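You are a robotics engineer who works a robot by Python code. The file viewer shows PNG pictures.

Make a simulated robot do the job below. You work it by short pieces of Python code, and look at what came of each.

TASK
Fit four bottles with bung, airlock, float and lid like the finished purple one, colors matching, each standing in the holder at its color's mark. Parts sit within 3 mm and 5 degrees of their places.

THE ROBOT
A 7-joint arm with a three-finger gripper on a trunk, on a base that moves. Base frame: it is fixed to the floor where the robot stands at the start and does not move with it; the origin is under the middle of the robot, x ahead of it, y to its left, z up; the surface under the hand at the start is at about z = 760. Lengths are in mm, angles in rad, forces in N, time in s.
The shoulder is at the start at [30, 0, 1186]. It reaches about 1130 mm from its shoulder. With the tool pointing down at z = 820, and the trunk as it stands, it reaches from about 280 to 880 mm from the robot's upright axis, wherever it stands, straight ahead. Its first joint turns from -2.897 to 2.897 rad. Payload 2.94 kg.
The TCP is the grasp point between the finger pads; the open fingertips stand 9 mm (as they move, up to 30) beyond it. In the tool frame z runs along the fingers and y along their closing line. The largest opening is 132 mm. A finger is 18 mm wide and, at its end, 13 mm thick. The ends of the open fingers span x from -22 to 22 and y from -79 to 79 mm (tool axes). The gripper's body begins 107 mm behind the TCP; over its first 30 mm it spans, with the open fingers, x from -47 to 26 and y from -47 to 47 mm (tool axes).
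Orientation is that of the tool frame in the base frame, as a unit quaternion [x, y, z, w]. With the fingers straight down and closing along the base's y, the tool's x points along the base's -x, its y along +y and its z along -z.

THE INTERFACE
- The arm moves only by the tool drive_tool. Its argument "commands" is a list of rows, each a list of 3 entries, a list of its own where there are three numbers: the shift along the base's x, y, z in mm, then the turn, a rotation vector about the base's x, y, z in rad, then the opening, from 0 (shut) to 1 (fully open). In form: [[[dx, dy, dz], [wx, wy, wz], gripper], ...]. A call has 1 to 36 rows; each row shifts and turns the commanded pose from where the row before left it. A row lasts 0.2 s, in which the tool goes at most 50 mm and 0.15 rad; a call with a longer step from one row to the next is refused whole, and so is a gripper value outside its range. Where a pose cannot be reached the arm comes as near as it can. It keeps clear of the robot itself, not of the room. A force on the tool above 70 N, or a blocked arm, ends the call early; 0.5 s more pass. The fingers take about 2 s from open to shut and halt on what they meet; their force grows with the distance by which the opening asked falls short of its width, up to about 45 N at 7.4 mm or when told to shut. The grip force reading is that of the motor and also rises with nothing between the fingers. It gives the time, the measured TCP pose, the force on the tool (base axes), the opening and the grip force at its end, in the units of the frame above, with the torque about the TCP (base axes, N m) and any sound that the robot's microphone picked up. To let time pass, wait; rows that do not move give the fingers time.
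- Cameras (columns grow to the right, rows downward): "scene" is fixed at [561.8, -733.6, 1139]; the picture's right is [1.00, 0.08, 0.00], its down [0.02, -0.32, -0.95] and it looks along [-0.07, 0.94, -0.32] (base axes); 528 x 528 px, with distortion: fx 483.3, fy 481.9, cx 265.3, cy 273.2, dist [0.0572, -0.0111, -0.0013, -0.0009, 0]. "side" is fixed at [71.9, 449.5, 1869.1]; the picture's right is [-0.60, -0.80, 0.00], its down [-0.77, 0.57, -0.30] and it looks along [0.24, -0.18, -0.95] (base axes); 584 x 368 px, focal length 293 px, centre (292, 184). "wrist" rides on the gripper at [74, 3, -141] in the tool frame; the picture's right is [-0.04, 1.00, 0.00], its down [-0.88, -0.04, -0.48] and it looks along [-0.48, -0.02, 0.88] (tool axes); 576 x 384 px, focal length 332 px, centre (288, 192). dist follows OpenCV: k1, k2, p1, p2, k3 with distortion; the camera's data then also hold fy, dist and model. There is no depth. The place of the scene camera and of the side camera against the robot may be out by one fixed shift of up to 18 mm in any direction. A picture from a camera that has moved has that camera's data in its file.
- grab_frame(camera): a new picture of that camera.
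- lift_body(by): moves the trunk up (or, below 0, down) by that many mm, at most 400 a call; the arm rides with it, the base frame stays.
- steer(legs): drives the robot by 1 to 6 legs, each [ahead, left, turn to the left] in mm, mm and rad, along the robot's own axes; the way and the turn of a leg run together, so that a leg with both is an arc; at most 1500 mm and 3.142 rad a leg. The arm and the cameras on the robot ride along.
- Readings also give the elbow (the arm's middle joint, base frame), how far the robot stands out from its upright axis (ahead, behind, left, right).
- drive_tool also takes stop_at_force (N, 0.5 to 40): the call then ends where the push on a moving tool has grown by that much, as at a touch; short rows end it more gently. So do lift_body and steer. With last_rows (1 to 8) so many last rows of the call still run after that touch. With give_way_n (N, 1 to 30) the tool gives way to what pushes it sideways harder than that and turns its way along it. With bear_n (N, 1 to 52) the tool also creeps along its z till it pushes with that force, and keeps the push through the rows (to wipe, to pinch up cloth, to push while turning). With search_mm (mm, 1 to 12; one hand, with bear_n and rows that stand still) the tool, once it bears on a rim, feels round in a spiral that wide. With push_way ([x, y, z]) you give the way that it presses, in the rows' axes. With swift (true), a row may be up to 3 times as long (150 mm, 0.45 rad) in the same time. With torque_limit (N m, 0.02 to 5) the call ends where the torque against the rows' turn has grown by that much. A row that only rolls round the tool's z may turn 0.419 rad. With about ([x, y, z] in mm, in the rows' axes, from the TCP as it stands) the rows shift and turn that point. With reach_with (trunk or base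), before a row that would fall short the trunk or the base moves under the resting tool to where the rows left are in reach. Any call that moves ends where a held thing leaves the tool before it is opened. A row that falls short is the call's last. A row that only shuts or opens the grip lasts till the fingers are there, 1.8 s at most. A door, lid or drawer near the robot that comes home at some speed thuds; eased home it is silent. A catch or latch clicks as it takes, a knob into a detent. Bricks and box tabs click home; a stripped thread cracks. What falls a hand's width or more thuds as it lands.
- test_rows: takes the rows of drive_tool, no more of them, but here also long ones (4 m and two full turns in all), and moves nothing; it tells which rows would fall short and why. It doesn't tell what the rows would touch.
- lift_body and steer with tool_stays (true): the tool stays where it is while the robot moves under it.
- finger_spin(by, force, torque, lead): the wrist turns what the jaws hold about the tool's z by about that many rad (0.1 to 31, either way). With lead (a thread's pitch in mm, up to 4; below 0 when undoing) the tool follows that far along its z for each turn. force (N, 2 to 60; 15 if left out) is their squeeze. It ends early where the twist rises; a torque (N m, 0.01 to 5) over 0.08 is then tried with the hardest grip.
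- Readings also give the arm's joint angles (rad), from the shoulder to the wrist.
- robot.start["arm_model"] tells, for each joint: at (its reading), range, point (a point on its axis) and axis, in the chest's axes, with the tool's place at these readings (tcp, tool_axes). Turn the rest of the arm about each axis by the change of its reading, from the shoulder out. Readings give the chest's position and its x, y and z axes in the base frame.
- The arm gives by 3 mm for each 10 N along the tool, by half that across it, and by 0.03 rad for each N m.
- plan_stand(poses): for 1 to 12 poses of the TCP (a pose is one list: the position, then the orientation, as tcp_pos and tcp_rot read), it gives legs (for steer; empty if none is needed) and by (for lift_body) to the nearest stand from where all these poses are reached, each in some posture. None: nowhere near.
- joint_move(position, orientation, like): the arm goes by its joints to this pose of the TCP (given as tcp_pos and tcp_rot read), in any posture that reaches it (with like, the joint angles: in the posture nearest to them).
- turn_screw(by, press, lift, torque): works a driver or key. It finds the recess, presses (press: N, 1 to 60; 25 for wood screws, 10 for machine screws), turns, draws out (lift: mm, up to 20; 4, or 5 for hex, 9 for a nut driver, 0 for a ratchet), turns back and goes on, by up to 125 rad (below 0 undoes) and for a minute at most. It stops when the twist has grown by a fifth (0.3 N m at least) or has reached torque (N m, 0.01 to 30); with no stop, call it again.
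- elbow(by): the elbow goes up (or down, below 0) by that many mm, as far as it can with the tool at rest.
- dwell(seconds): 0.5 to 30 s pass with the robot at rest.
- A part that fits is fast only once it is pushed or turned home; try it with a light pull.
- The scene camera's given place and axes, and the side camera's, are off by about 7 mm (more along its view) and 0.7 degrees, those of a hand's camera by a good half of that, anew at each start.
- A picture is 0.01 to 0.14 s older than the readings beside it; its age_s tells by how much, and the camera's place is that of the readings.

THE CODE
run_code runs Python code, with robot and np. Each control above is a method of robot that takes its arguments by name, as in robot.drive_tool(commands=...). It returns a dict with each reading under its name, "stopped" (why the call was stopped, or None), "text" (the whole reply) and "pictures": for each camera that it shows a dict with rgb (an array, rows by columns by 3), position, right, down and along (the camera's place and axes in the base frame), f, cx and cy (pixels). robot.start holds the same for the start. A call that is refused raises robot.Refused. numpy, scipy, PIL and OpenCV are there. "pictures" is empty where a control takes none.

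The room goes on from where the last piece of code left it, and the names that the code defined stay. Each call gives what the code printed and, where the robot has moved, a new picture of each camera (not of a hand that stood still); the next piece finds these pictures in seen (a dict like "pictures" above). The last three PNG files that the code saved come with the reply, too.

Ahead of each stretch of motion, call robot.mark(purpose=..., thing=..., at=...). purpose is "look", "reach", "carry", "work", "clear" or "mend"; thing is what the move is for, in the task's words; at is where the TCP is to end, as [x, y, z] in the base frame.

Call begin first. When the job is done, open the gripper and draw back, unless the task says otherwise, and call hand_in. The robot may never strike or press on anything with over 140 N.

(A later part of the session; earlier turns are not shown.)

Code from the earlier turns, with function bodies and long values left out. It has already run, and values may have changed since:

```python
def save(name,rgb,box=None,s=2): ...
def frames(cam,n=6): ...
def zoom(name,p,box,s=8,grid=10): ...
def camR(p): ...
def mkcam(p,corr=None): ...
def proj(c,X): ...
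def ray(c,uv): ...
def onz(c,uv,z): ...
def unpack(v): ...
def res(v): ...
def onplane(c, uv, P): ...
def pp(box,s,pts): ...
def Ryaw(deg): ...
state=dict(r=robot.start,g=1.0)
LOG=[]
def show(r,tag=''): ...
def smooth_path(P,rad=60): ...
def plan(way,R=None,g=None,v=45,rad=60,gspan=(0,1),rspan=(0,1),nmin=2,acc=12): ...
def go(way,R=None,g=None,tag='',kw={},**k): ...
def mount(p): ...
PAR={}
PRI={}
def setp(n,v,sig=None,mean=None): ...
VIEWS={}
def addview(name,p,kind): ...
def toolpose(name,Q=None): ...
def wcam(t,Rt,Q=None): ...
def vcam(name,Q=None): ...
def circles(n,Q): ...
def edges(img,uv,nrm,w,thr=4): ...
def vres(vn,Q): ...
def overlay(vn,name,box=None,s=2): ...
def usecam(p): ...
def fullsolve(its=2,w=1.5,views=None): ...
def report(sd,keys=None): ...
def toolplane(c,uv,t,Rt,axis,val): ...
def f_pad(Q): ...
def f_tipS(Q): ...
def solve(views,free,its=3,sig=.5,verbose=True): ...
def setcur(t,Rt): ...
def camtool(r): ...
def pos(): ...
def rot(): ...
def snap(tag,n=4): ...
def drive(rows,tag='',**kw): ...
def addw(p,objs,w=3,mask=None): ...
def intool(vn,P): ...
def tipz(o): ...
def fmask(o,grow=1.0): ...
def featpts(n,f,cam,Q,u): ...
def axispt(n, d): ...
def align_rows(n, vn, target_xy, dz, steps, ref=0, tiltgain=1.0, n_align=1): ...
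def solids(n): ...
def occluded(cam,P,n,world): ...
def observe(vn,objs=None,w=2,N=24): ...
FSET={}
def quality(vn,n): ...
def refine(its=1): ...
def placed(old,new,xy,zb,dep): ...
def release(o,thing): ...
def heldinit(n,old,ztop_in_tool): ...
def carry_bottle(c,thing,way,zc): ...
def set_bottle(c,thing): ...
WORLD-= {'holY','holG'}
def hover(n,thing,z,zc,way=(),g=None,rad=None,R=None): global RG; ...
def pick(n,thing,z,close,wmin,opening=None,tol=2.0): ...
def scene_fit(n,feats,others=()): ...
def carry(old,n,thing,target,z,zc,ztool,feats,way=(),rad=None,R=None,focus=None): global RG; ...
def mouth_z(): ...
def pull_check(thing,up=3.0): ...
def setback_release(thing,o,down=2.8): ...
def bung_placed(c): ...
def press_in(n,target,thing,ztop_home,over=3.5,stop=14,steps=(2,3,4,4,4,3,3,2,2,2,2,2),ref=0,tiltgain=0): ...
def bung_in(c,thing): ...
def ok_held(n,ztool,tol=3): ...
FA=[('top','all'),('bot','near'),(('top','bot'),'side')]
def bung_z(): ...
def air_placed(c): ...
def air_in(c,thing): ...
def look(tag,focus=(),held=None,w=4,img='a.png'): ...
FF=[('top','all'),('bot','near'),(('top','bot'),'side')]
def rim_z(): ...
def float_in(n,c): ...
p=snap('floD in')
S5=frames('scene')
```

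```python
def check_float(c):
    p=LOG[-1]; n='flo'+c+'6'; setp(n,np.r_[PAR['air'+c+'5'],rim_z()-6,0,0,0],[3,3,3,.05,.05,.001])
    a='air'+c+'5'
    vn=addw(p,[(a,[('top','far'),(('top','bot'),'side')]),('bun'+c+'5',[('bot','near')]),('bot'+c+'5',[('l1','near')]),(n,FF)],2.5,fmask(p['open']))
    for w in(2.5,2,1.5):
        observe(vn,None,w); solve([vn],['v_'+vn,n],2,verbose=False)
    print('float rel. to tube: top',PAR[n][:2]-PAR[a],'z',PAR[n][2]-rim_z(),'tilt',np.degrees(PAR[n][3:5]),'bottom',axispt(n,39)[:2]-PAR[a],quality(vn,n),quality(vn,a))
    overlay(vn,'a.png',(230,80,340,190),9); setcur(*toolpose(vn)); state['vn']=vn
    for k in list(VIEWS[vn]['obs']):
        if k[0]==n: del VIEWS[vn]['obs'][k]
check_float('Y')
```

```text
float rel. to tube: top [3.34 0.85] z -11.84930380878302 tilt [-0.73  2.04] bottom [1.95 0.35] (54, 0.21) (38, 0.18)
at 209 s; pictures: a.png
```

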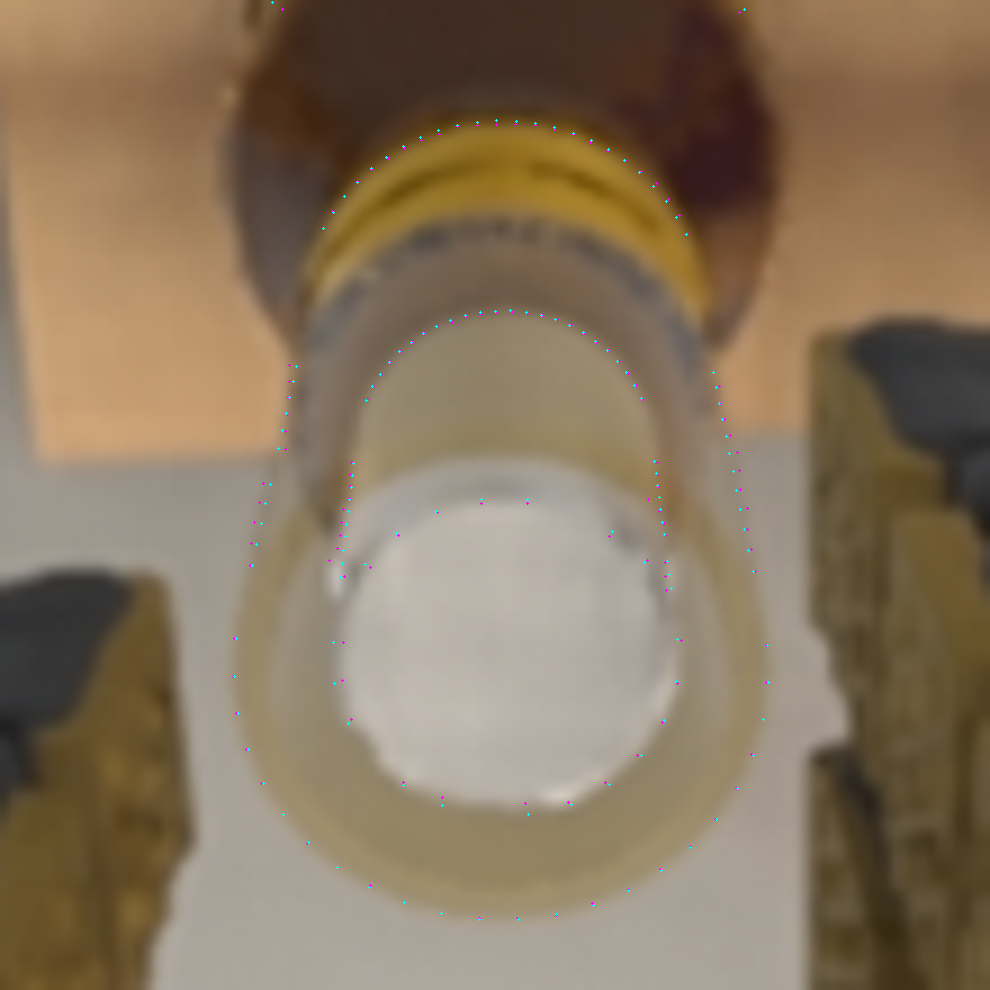

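```python
def check_float(c):
    p=snap('float '+c); n='flo'+c+'6'; setp(n,np.r_[PAR['air'+c+'5'],rim_z()-7,0,0,0],[3,3,.05,.05,.05,.001])
    a='air'+c+'5'
    vn=addw(p,[(a,[('top','far'),(('top','bot'),'side')]),('bun'+c+'5',[('bot','near')]),('bot'+c+'5',[('l1','near')]),(n,FF)],2.5,fmask(p['open']))
    for w in(2.5,2,1.5):
        observe(vn,None,w); solve([vn],['v_'+vn,n],2,verbose=False)
    print('float rel. to tube: top',PAR[n][:2]-PAR[a],'z',PAR[n][2]-rim_z(),'tilt',np.degrees(PAR[n][3:5]),'bottom',axispt(n,39)[:2]-PAR[a],quality(vn,n),quality(vn,a))
    overlay(vn,'c.png',(230,80,340,190),8); setcur(*toolpose(vn)); state['vn']=vn
    for k in list(VIEWS[vn]['obs']):
        if k[0]==n: del VIEWS[vn]['obs'][k]
def do_float(f,c,radh,radc):
    vn=hover(f,'float',862,1048,rad=radh)
    if quality(vn,f)[0]<20: print('float not seen'); return False
    if not pick(f,'float',818.5,17.5,19): return False
    vn=carry(f,f+'h','float','air'+c+'5',1072,1083,18.2,FF,rad=radc,focus=['air'+c+'5','bun'+c+'5','bot'+c+'5'])
    if not(ok_held(f+'h',18.2) and quality(vn,'bun'+c+'5')[0]>=15): return False
    if not float_in(f+'h',c): return False
    check_float(c); return True
print(do_float('floC','B',[12,70],[55,20]))
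S5=frames('scene'); zoom('b.png',S5,(235,140,315,250),9,5)
```

```text
t 212.0 pos [395.8 223.  863.2] rot(deg) [-0.23  0.23 12.63] F [0.5 1.4 0.1] T [-0.01 -0.01 -0.02] open 37.9 gf 0.0 stop None
    cam-derived [395.52 223.43 863.18] [-0.18  0.08 12.65]
   floC [395.6  222.92] [] (44, 0.19)
   view corr [-0.13 -0.12  0.29] [ 0.01  0.07 -0.03]
 t 213.2 pos [396.1 222.6 818. ] rot(deg) [ 0.11  0.   13.1 ] F [ 0.2  0.  -0.6] T [-0.01  0.02 -0.04] open 37.9 gf 0.0 stop None
    cam-derived [395.11 222.64 817.46] [ 0.17 -0.03 12.99]
   floC [395.24 222.74] [] (32, 0.22)
   view corr [-0.16 -0.18 -0.04] [0.01 0.   0.01]
   in tool [-0.34  0.22 -1.08]
close t 214.6 pos [396.  223.  818.2] rot(deg) [ 0.11  0.11 13.1 ] F [0.6 0.8 0.1] T [0.02 0.   0.03] open 21.7 gf 18.0 stop None
    cam-derived [395.02 223.16 817.07] [-0.02  0.02 13.  ]
   >> mean force: [-0.01, 0.01, -0.02]
 t 217.7 pos [ 515.1  192.4 1072.9] rot(deg) [ 0.    0.11 13.1 ] F [-0.3  0.  -0.2] T [-0.01  0.    0.  ] open 21.7 gf 17.4 stop None
    cam-derived [ 513.39  193.08 1072.64] [-0.1   0.04 13.08]
   airB5 [512.29 194.72] [] (24, 0.18)
   bunB5 [511.89 194.77] [] (20, 0.3)
   botB5 [512.6  194.76] [] (19, 0.24)
   floCh [ 514.4   192.92 1055.06] [0.06 0.42] (34, 0.07)
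   view corr [ 0.77 -0.29 -0.4 ] [ 0.13 -0.04 -0.02]
target [512.16 194.69] held top [ 514.25  192.9  1055.07] [ 0.07  0.39 -0.  ] in tool [-0.23  0.05 17.13]
shift [-1.92  1.76  0.  ] turn [-0. -0.  0.]
lower t 220.2 pos [ 511.7  194.9 1029.5] rot(deg) [ 0.11  0.11 13.1 ] F [ 0.2  0.  -0.3] T [0.02 0.   0.  ] open 21.7 gf 17.1 stop None
    cam-derived [ 510.81  196.22 1030.57] [-0.01  0.02 13.1 ]
open t 220.9 pos [ 511.9  195.  1029.7] rot(deg) [ 0.    0.11 13.1 ] F [-0.3  0.4  0.1] T [ 0.01  0.   -0.02] open 38.0 gf 0.2 stop None
    cam-derived [ 510.94  196.28 1030.78] [-0.06  0.09 13.11]
   >> mean force: [0.1, 0.22, -0.08]
float rel. to tube: top [-1.2   0.03] z -7.0003742529777355 tilt [-0.21  2.13] bottom [-2.66 -0.11] (52, 0.11) (45, 0.11)
True
at 221 s; pictures: scene, wrist, side, a.png, c.png, b.png
```

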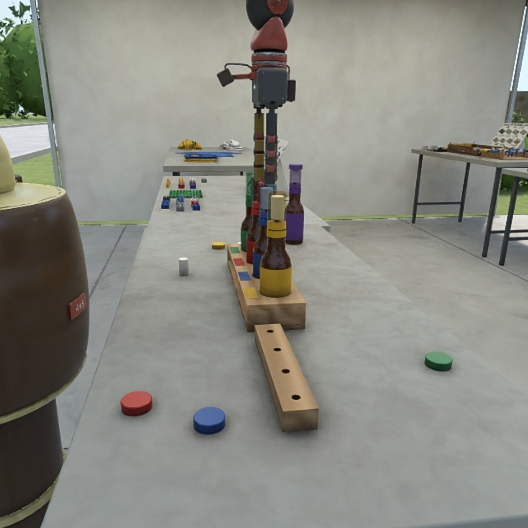

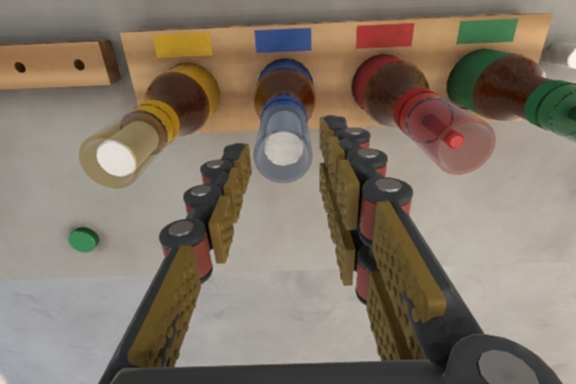

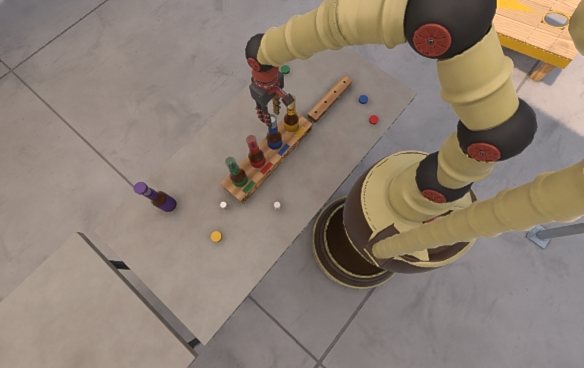

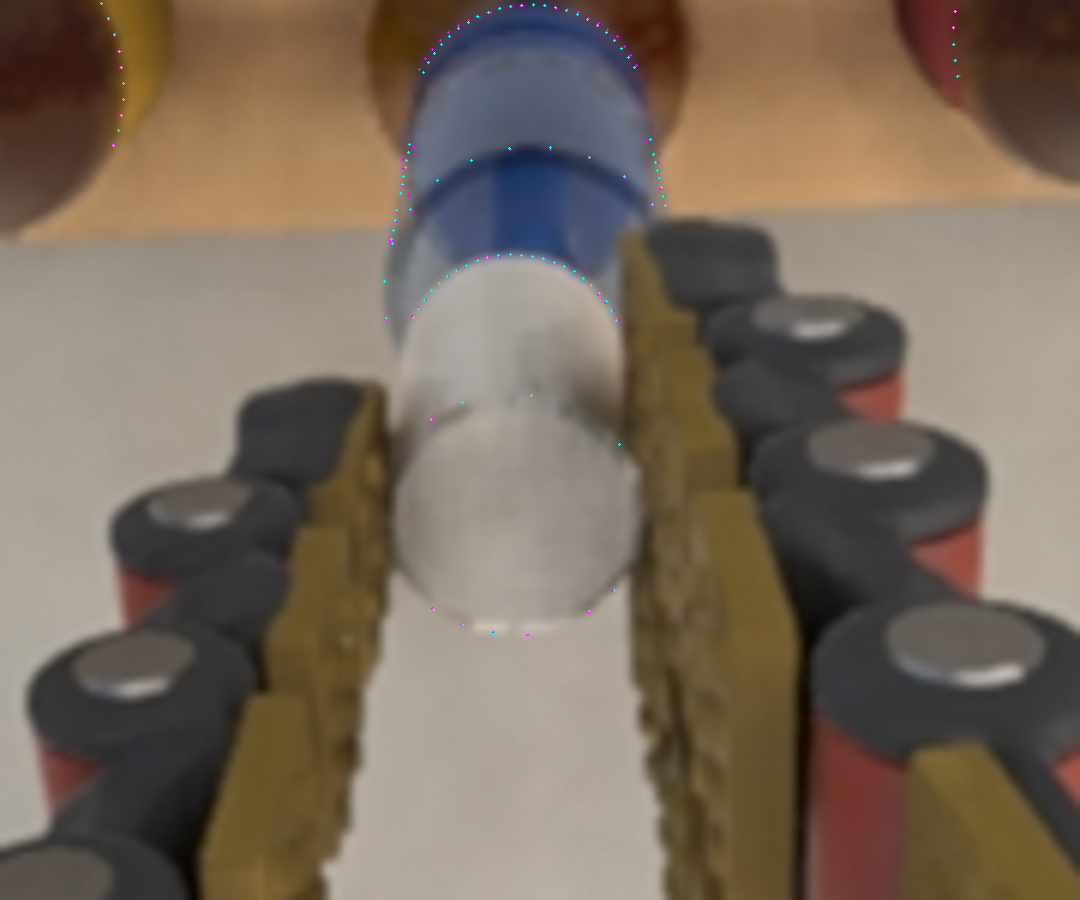

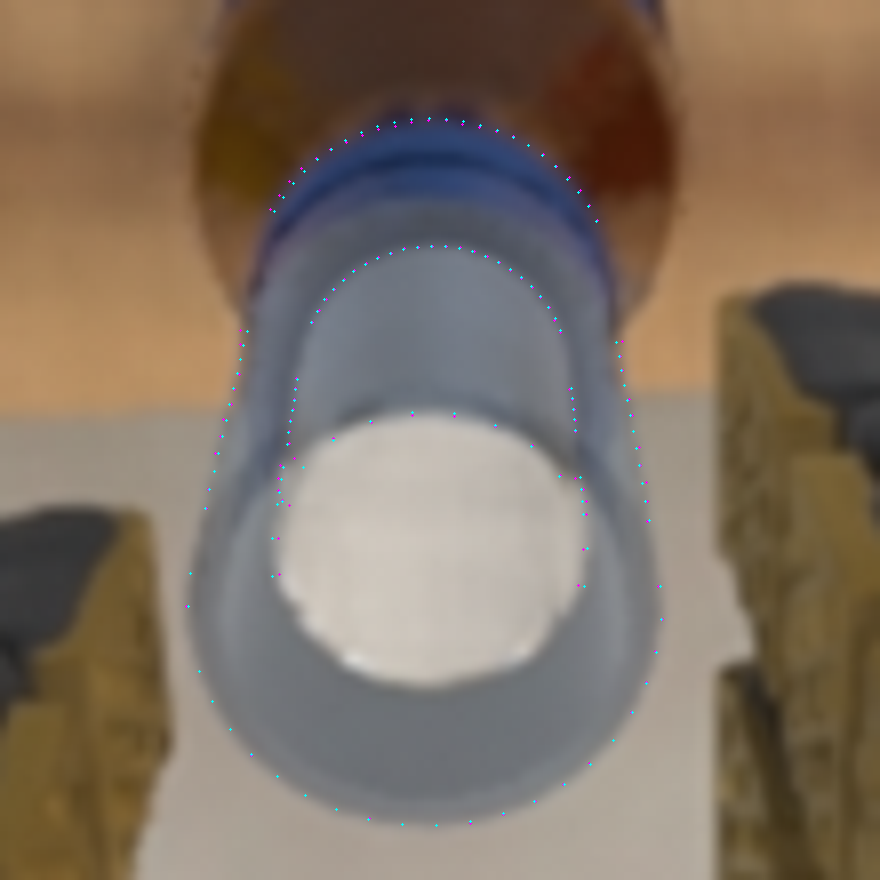

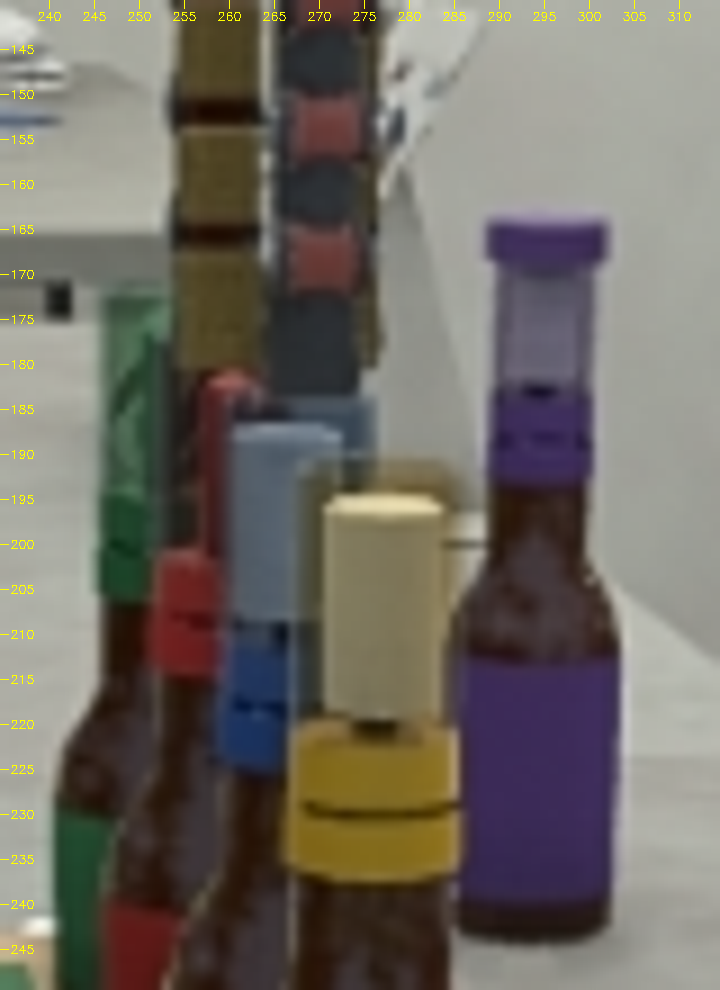

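```python
S6=frames('scene',16); zoom('a.png',S6,(245,170,295,230),18,5)
img=S6['rgb']; cS=vcam('S0')
for v_ in(185,188,189,196,200,204,207,213):
    print(v_,np.round(img[v_,256:279].mean(1)).astype(int))
a=PAR['airB5']
for z in(rim_z(),rim_z()-8,rim_z()-45,rim_z()-58):
    print(z,proj(cS,[[a[0]-16.4,a[1],z],[a[0]-11.15,a[1],z],[a[0],a[1],z],[a[0]+11.15,a[1],z],[a[0]+16.4,a[1],z]]).T)
p=frames('wrist',16); zoom('b.png',p,(245,85,325,190),11,5); zoom('c.png',p,(70,90,200,200),8,10)
```

```text
185 [ 26  45  46  54  61  44  51  61  43  43  49  67  80  81  82  83  84  83  79  91 113 150 148]
188 [ 39  47  44  54  77 117 126 123 124 123 124 122 125 127 128 141 134  75  70  83 107 149 145]
189 [ 38  42  43  53  68  90  98  99  98  97 100 100 105 106 107 113 110  72  72  86 105 146 143]
196 [ 35  52  39  49  68  89  92  95  96  98  99  99  85  73  73 155 173 193 198 202 201 204 206]
200 [ 50  57  35  44  65  87  91  93  96  98  99 104  85  72  68 124 118 116 114 114 113 112 111]
204 [ 57  54  54  62  69  88  90  92  93  95  95  99  80  69  68 123 118 116 114 113 112 111 110]
207 [ 57  56  56  63  75  91  93  94  93  94  95  98  80  71  81 121 116 115 115 114 113 112 110]
213 [ 54  53  52  65  73  62  60  60  59  59  58  86  60  53  64 120 115 113 112 110 109 110 108]
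998.8917701830687 [[259.67 262.37 268.11 273.86 276.56]
 [183.86 183.92 184.04 184.16 184.21]]
990.8917701830687 [[259.64 262.33 268.06 273.79 276.49]
 [188.02 188.07 188.2  188.32 188.37]]
953.8917701830687 [[259.52 262.17 267.82 273.48 276.15]
 [206.9  206.97 207.1  207.23 207.29]]
940.8917701830687 [[259.47 262.12 267.74 273.37 276.03]
 [213.42 213.48 213.62 213.76 213.82]]
at 221 s; pictures: a.png, b.png, c.png
```

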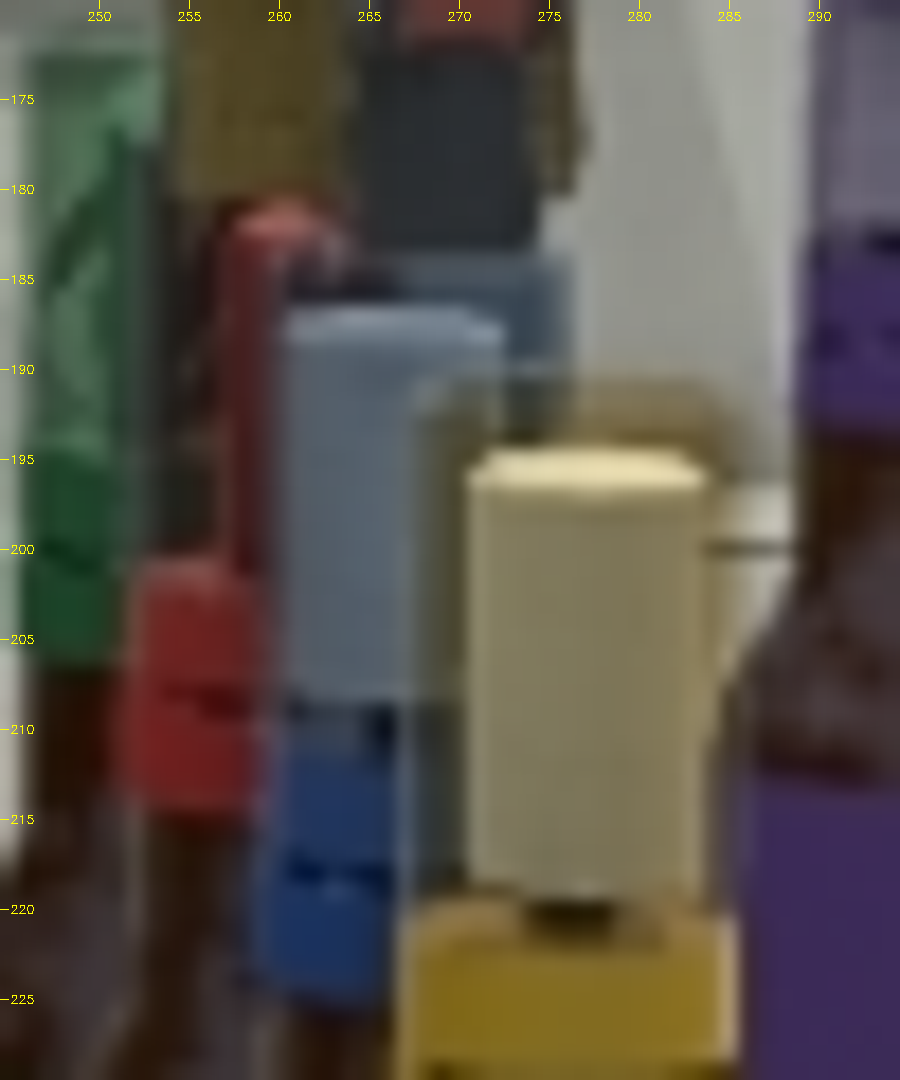

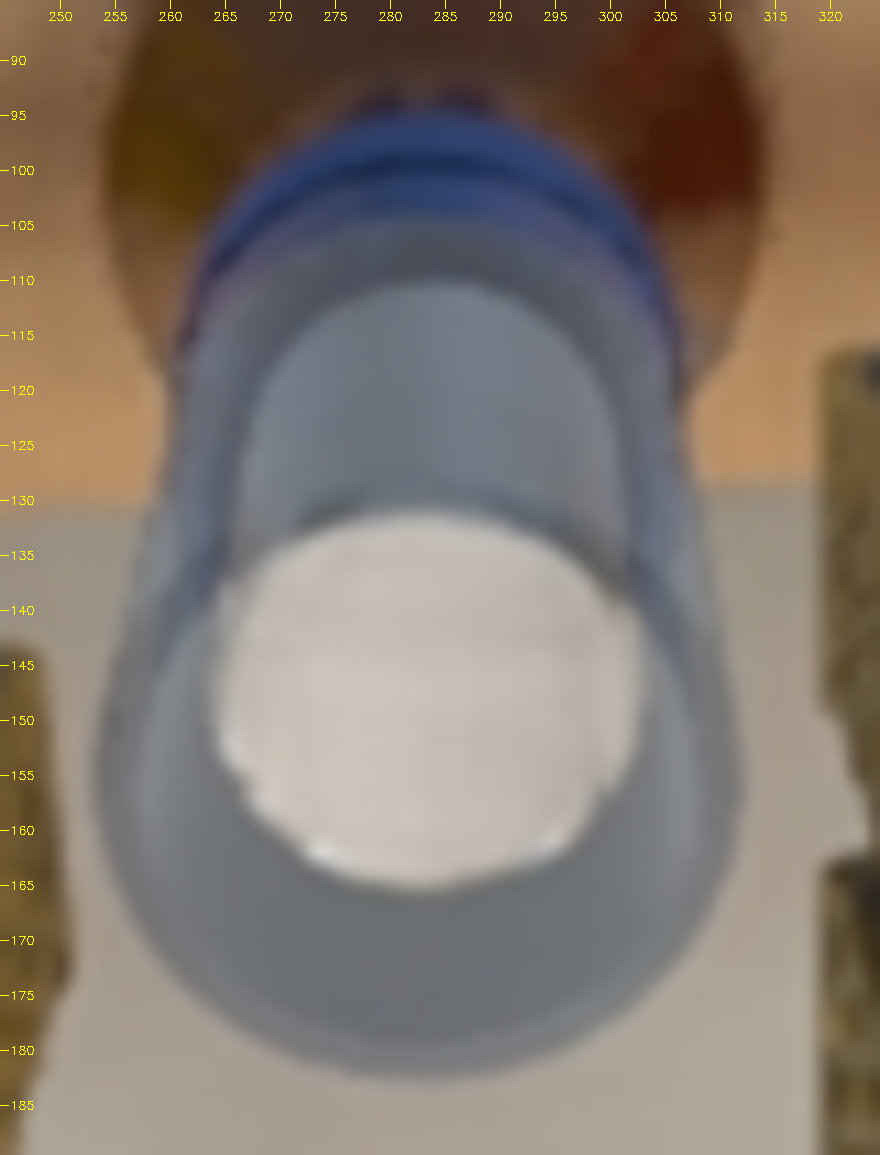

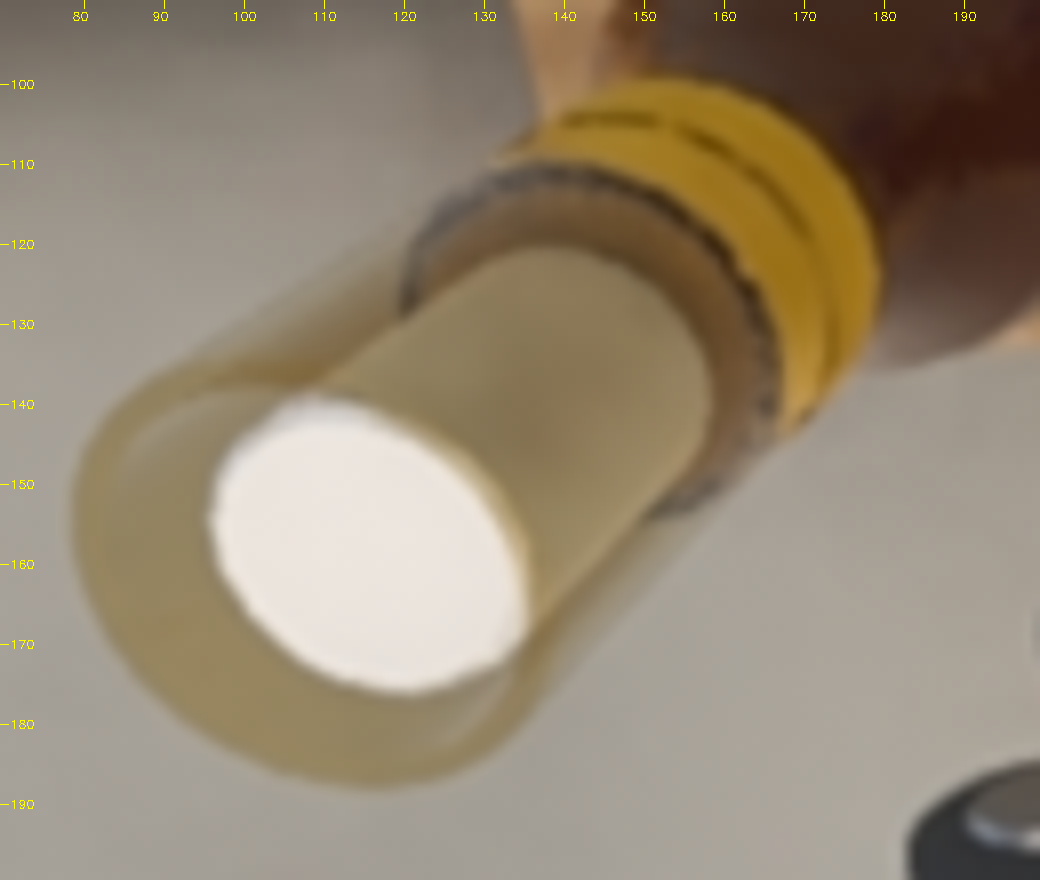

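```python
print(do_float('floB','R',[12,110],[85,20]))
S5=frames('scene'); zoom('b.png',S5,(235,140,315,250),9,5)
```

```text
t 224.1 pos [305.6 333.8 861.7] rot(deg) [ 0.11  0.   12.97] F [-0.2  0.8 -0.6] T [ 0.01 -0.01  0.  ] open 38.0 gf 0.1 stop None
    cam-derived [305.61 334.24 862.5 ] [ 0.14  0.01 12.97]
   floB [305.4  333.16] [] (43, 0.13)
   view corr [-0.54 -0.05 -0.2 ] [-0.04  0.03  0.05]
 t 225.4 pos [304.9 332.  817.9] rot(deg) [ 0.11 -0.11 13.1 ] F [-0.1  0.   0.3] T [0.01 0.02 0.01] open 38.0 gf 0.0 stop None
    cam-derived [304.54 332.1  819.57] [ 0.19 -0.04 12.92]
   floB [305.47 332.89] [] (36, 0.15)
   view corr [-0.58 -0.16 -0.59] [-0.03  0.02  0.06]
   in tool [-1.69  0.59  0.48]
close t 226.8 pos [304.4 332.  819.8] rot(deg) [ 0.11 -0.23 13.1 ] F [-0.5  0.1  2.2] T [ 0.02 -0.01  0.01] open 22.3 gf 21.2 stop None
    cam-derived [304.28 332.79 818.88] [ 0.07 -0.14 13.05]
   >> mean force: [0.21, -0.02, 0.64]
 t 230.0 pos [ 488.4  290.  1072.4] rot(deg) [ 0.   -0.23 13.1 ] F [-0.1  0.1  0.3] T [0.02 0.02 0.03] open 22.2 gf 20.6 stop None
    cam-derived [ 489.18  290.44 1071.86] [-0.04 -0.12 13.07]
   airR5 [488.34 293.18] [] (25, 0.2)
   bunR5 [488.01 293.23] [] (24, 0.24)
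   botR5 [488.52 292.59] [] (16, 0.32)
   floBh [ 489.59  291.31 1051.41] [-0.23  0.35] (32, 0.16)
   view corr [-0.62  0.45  0.78] [ 0.1  -0.04  0.01]
target [488.18 293.13] held top [ 489.59  291.36 1051.44] [-0.3   0.28  0.  ] in tool [-1.01  0.22 21.12]
shift [-1.29  1.89  0.  ] turn [ 0. -0.  0.]
lower t 232.5 pos [ 487.3  293.2 1029.1] rot(deg) [ 0.   -0.23 13.1 ] F [ 0.  -0.3  0. ] T [0.03 0.   0.01] open 22.2 gf 20.4 stop None
    cam-derived [ 487.57  294.94 1028.56] [-0.04 -0.13 13.13]
open t 233.5 pos [ 487.6  293.3 1029.4] rot(deg) [ 0.   -0.11 13.1 ] F [ 0.4 -0.7 -1.4] T [ 0.02 -0.02 -0.01] open 37.8 gf 0.1 stop None
    cam-derived [ 487.87  295.02 1028.9 ] [-0.08 -0.08 13.13]
   >> mean force: [-0.11, -0.04, -0.01]
float rel. to tube: top [-0.91 -0.03] z -7.001038275790734 tilt [-1.22 -0.39] bottom [-0.64 -0.85] (20, 0.53) (44, 0.14)
True
at 234 s; pictures: scene, wrist, side, a.png, c.png, b.png
```

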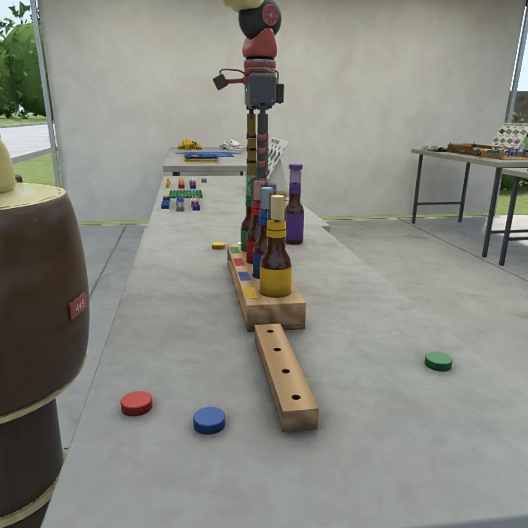

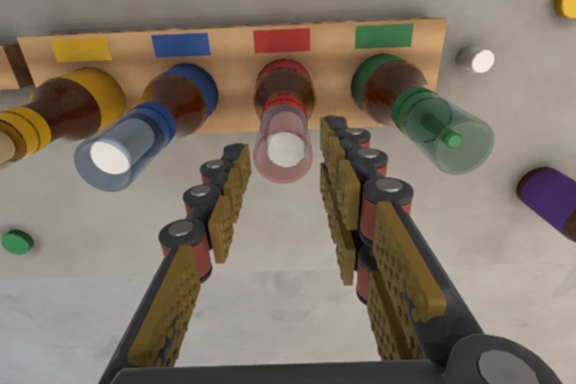

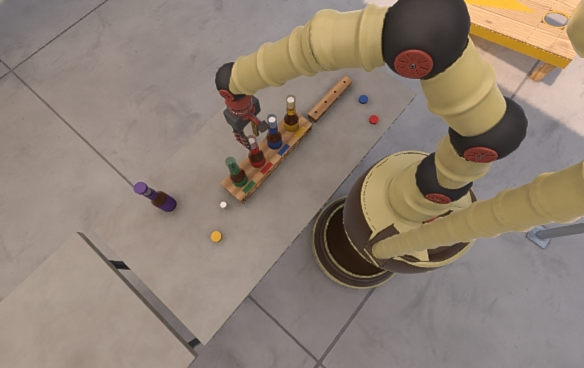

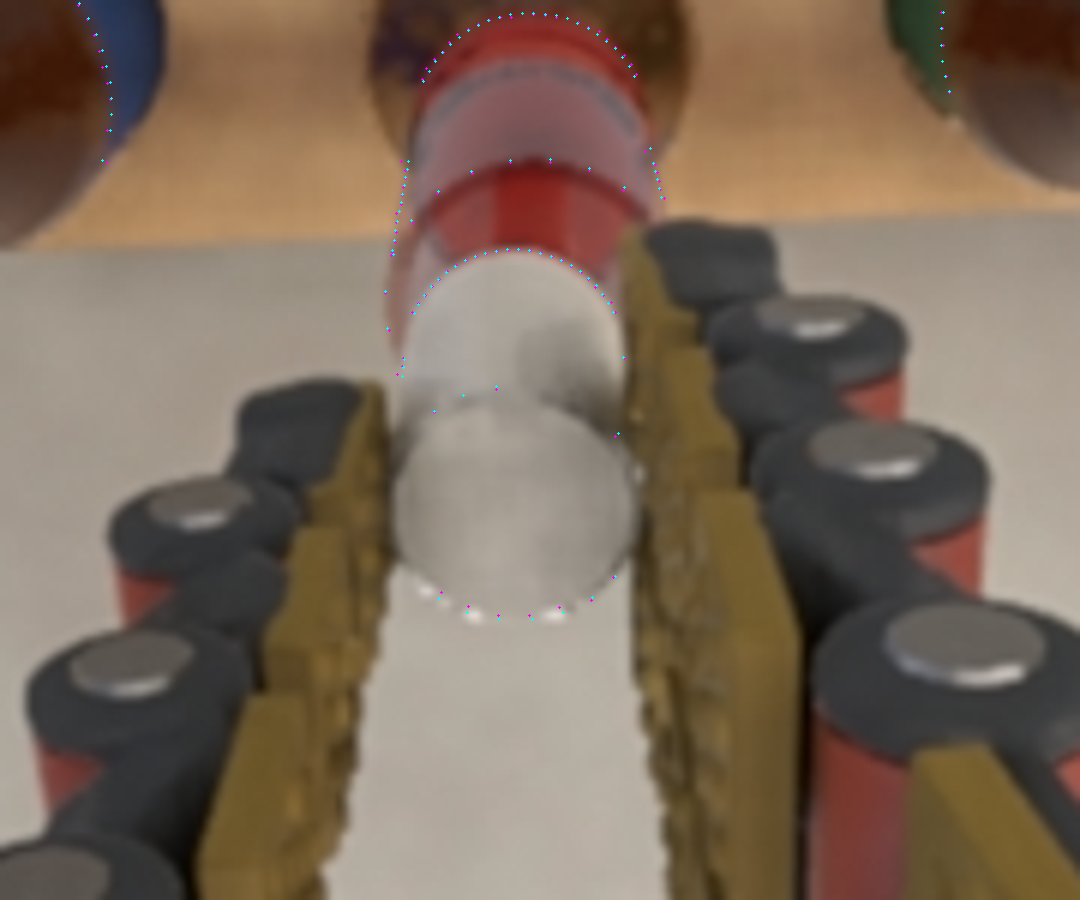

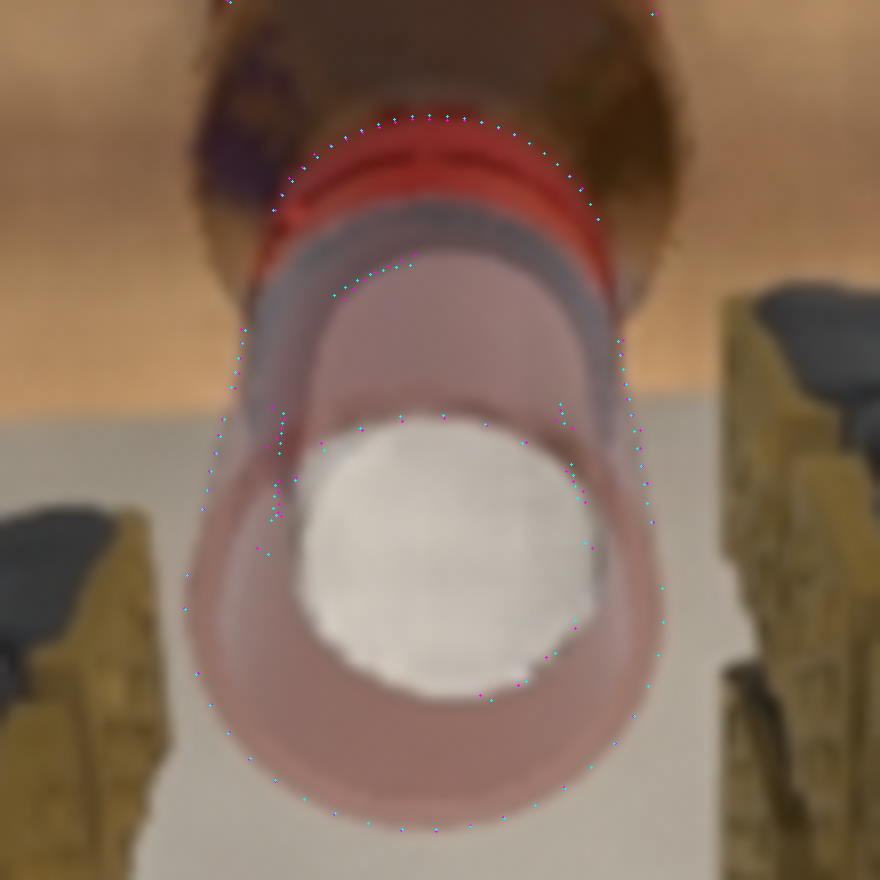

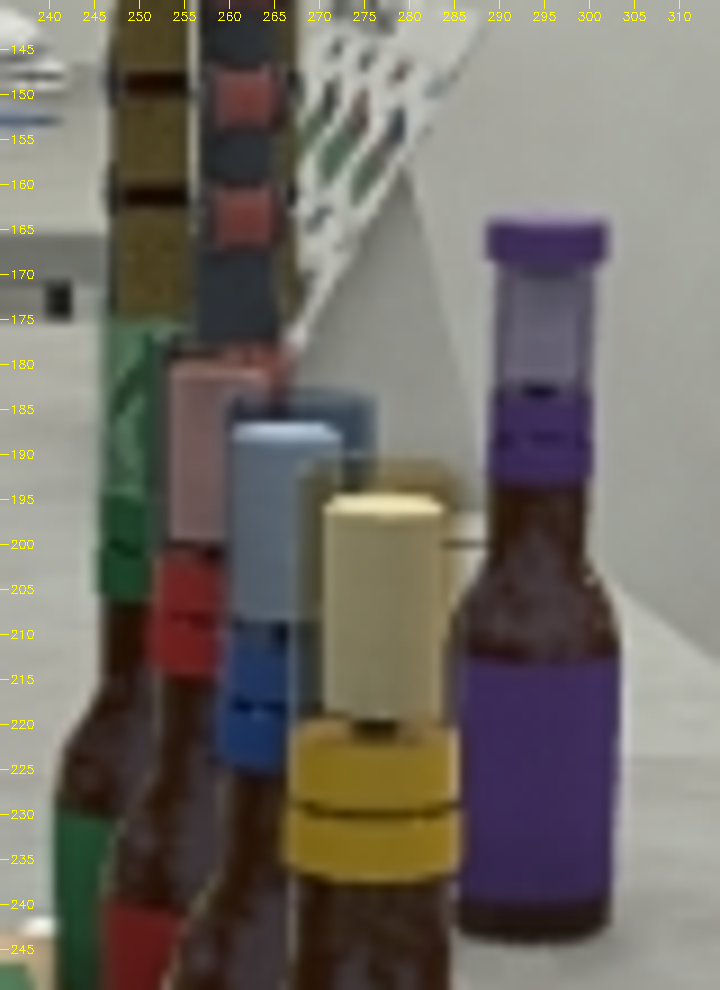

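```python
def fit_float(vn,c,zoff=-7.6,img=None,box=None,feats=None):
    a='air'+c+'5'; n='flo'+c+'7'; v=VIEWS[vn]; oo,ob=v['objs'],dict(v['obs']); best=None; wd=v.get('world'); v['world']=None
    feats=feats or [('top','far'),('bot','near'),(('top','bot'),'side')]
    for dx in(-2,0,2):
        for dy in(-2,0,2):
            setp(n,np.r_[PAR[a]+[dx,dy],rim_z()+zoff,0,0,0],[5,5,.05,.01,.01,.001])
            for w in(2.5,1.5,1.2):
                observe(vn,[(n,feats)],w); solve([vn],[n],2,verbose=False)
            q=quality(vn,n)
            if best is None or q[0]>best[0][0]: best=(q,PAR[n].copy(),dict(v['obs']))
    PAR[n]=best[1]; v['obs']=best[2]
    d=PAR[n][:2]-PAR[a]; b=axispt(n,39)[:2]-PAR[a]
    print(c,vn,'top',d,np.hypot(*d).round(2),'bottom',b,np.hypot(*b).round(2),'tilt',np.degrees(PAR[n][3:5]),best[0])
    if img: overlay(vn,img,box,8)
    v['objs'],v['obs'],v['world']=oo,ob,wd; del PAR[n]
for vn_ in VIEWS:
    VIEWS[vn_]['objs']=[o for o in VIEWS[vn_]['objs'] if (o if isinstance(o,str) else o[0])[-1]!='6']
vR=state['vn']; vB=[k for k in VIEWS if VIEWS[k]['p'].get('tag')=='float B'][0]; vY=[k for k in VIEWS if VIEWS[k]['p'].get('tag')=='floD in'][0]
refine()
fit_float(vR,'R',img='a.png',box=(230,80,340,190)); fit_float(vB,'B',img='b.png',box=(230,80,340,190)); fit_float(vY,'Y',img='c.png',box=(230,80,340,190))
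print(PAR['air_s'],PAR['air_r'],PAR['flo_r'],rim_z())
```

```text
R w53 top [-2.33  1.45] 2.75 bottom [-1.97  1.32] 2.37 tilt [-0.2  -0.54] (58, 0.07)
B w49 top [-2.72 -0.2 ] 2.73 bottom [-2.39 -0.1 ] 2.39 tilt [ 0.15 -0.49] (64, 0.09)
Y w45 top [0.91 0.2 ] 0.93 bottom [1.11 0.29] 1.15 tilt [ 0.13 -0.3 ] (58, 0.12)
[2.99] [16.66] [11.48] 998.9450057279895
at 234 s; pictures: a.png, b.png, c.png
```

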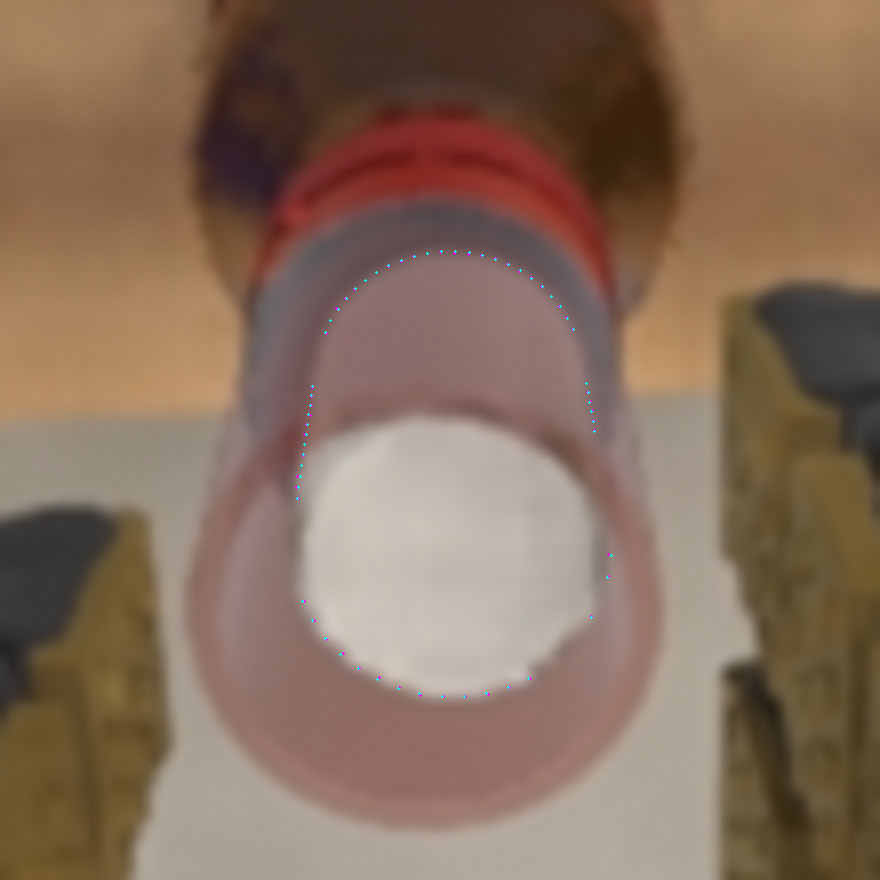

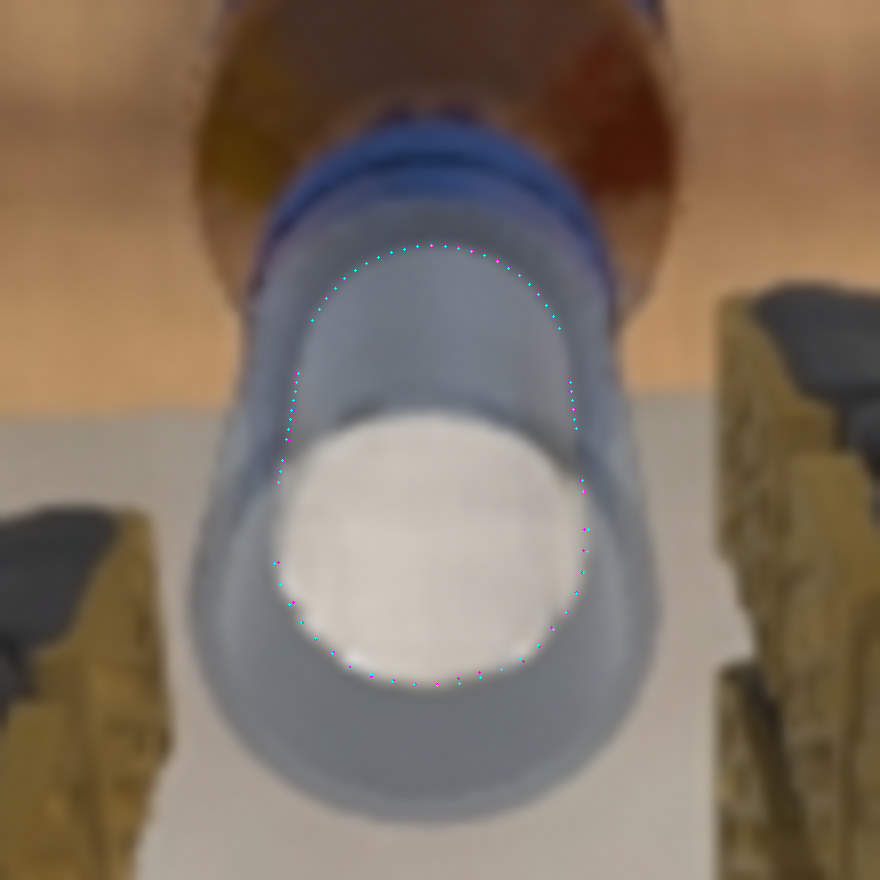

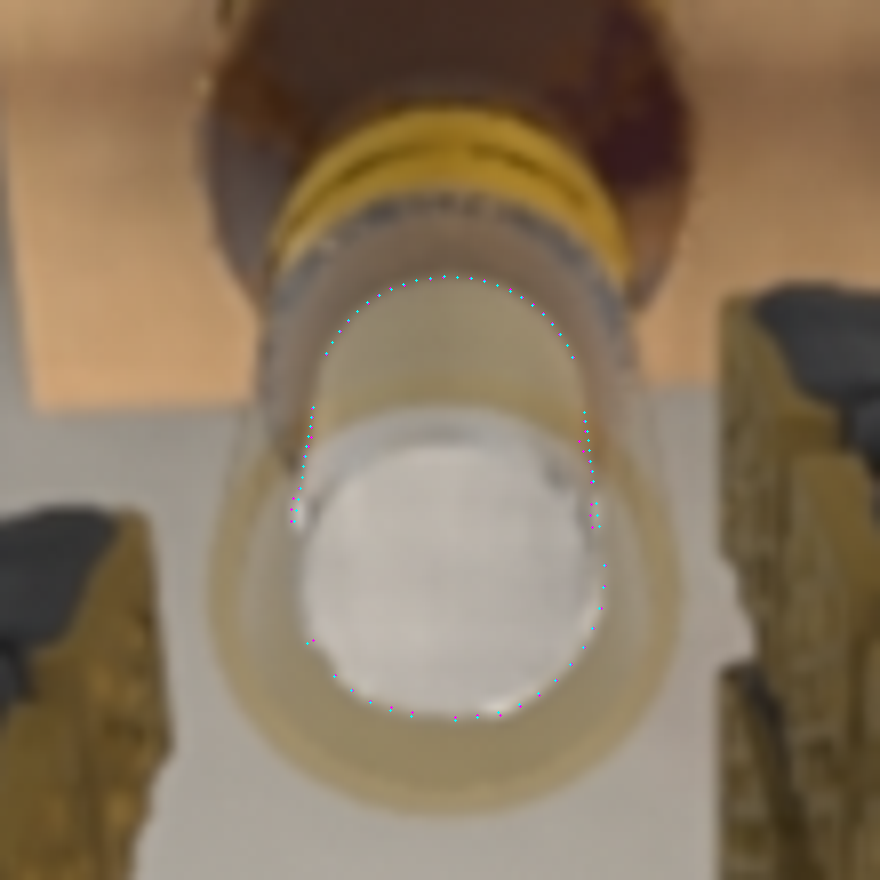

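```python
def heldinit(n,old,ztop_in_tool):
    WORLD.discard(old); setp(n,np.r_[pos()+[0,0,-ztop_in_tool],0,0,0],[3,3,2,.012,.012,.001])
def heldfix(n,ztool):
    # the depth in the hand is known from the grasp: refit with it
    vn=state['vn']; t,Rt=toolpose(vn); m,s=PRI[n]; m=m.copy(); s=s.copy(); m[2]=t[2]-ztool; s[2]=.15; PRI[n]=(m,s)
    solve([vn],[n],3,verbose=False); print('refit',PAR[n][:3],np.degrees(PAR[n][3:5]),intool(vn,PAR[n][:3]),quality(vn,n))
vn=hover('floA','float',862,1048,rad=[12,40])
if quality(vn,'floA')[0]>=20 and pick('floA','float',818.5,17.5,19):
    zt_=toolpose(state['vn'])[0][2]-(PAR['zt'][0]+PAR['flo_h'][0]); print('depth in hand',zt_)
    vn=carry('floA','floAh','float','airG5',1072,1083,zt_,FF,rad=[35,20],focus=['airG5','bunG5','botG5'])
    heldfix('floAh',zt_); overlay(vn,'a.png',(230,70,340,190),8)
```

```text
t 236.5 pos [425.1 494.9 864.9] rot(deg) [ 0.   -0.11 13.1 ] F [ 0.3  1.1 -0.6] T [ 0.01 -0.02 -0.05] open 37.8 gf 0.2 stop None
    cam-derived [424.22 495.45 863.66] [-0.09 -0.05 13.03]
   floA [425.26 493.79] [] (44, 0.17)
   view corr [0.54 0.28 1.34] [ 0.04  0.   -0.01]
 t 237.9 pos [426.  491.1 817.6] rot(deg) [ 0.   -0.11 13.1 ] F [-0.1  0.   0. ] T [ 0.    0.01 -0.02] open 37.8 gf 0.0 stop None
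    cam-derived [426.39 489.59 816.74] [-0.1  -0.04 13.01]
   floA [425.34 494.46] [] (10, 0.57)
   view corr [-0.06  1.2  -0.04] [-0.05  0.04  0.08]
   in tool [ 0.13  3.8  -1.81]
NOT closing
at 238 s; pictures: scene, wrist, side, a.png, b.png
```

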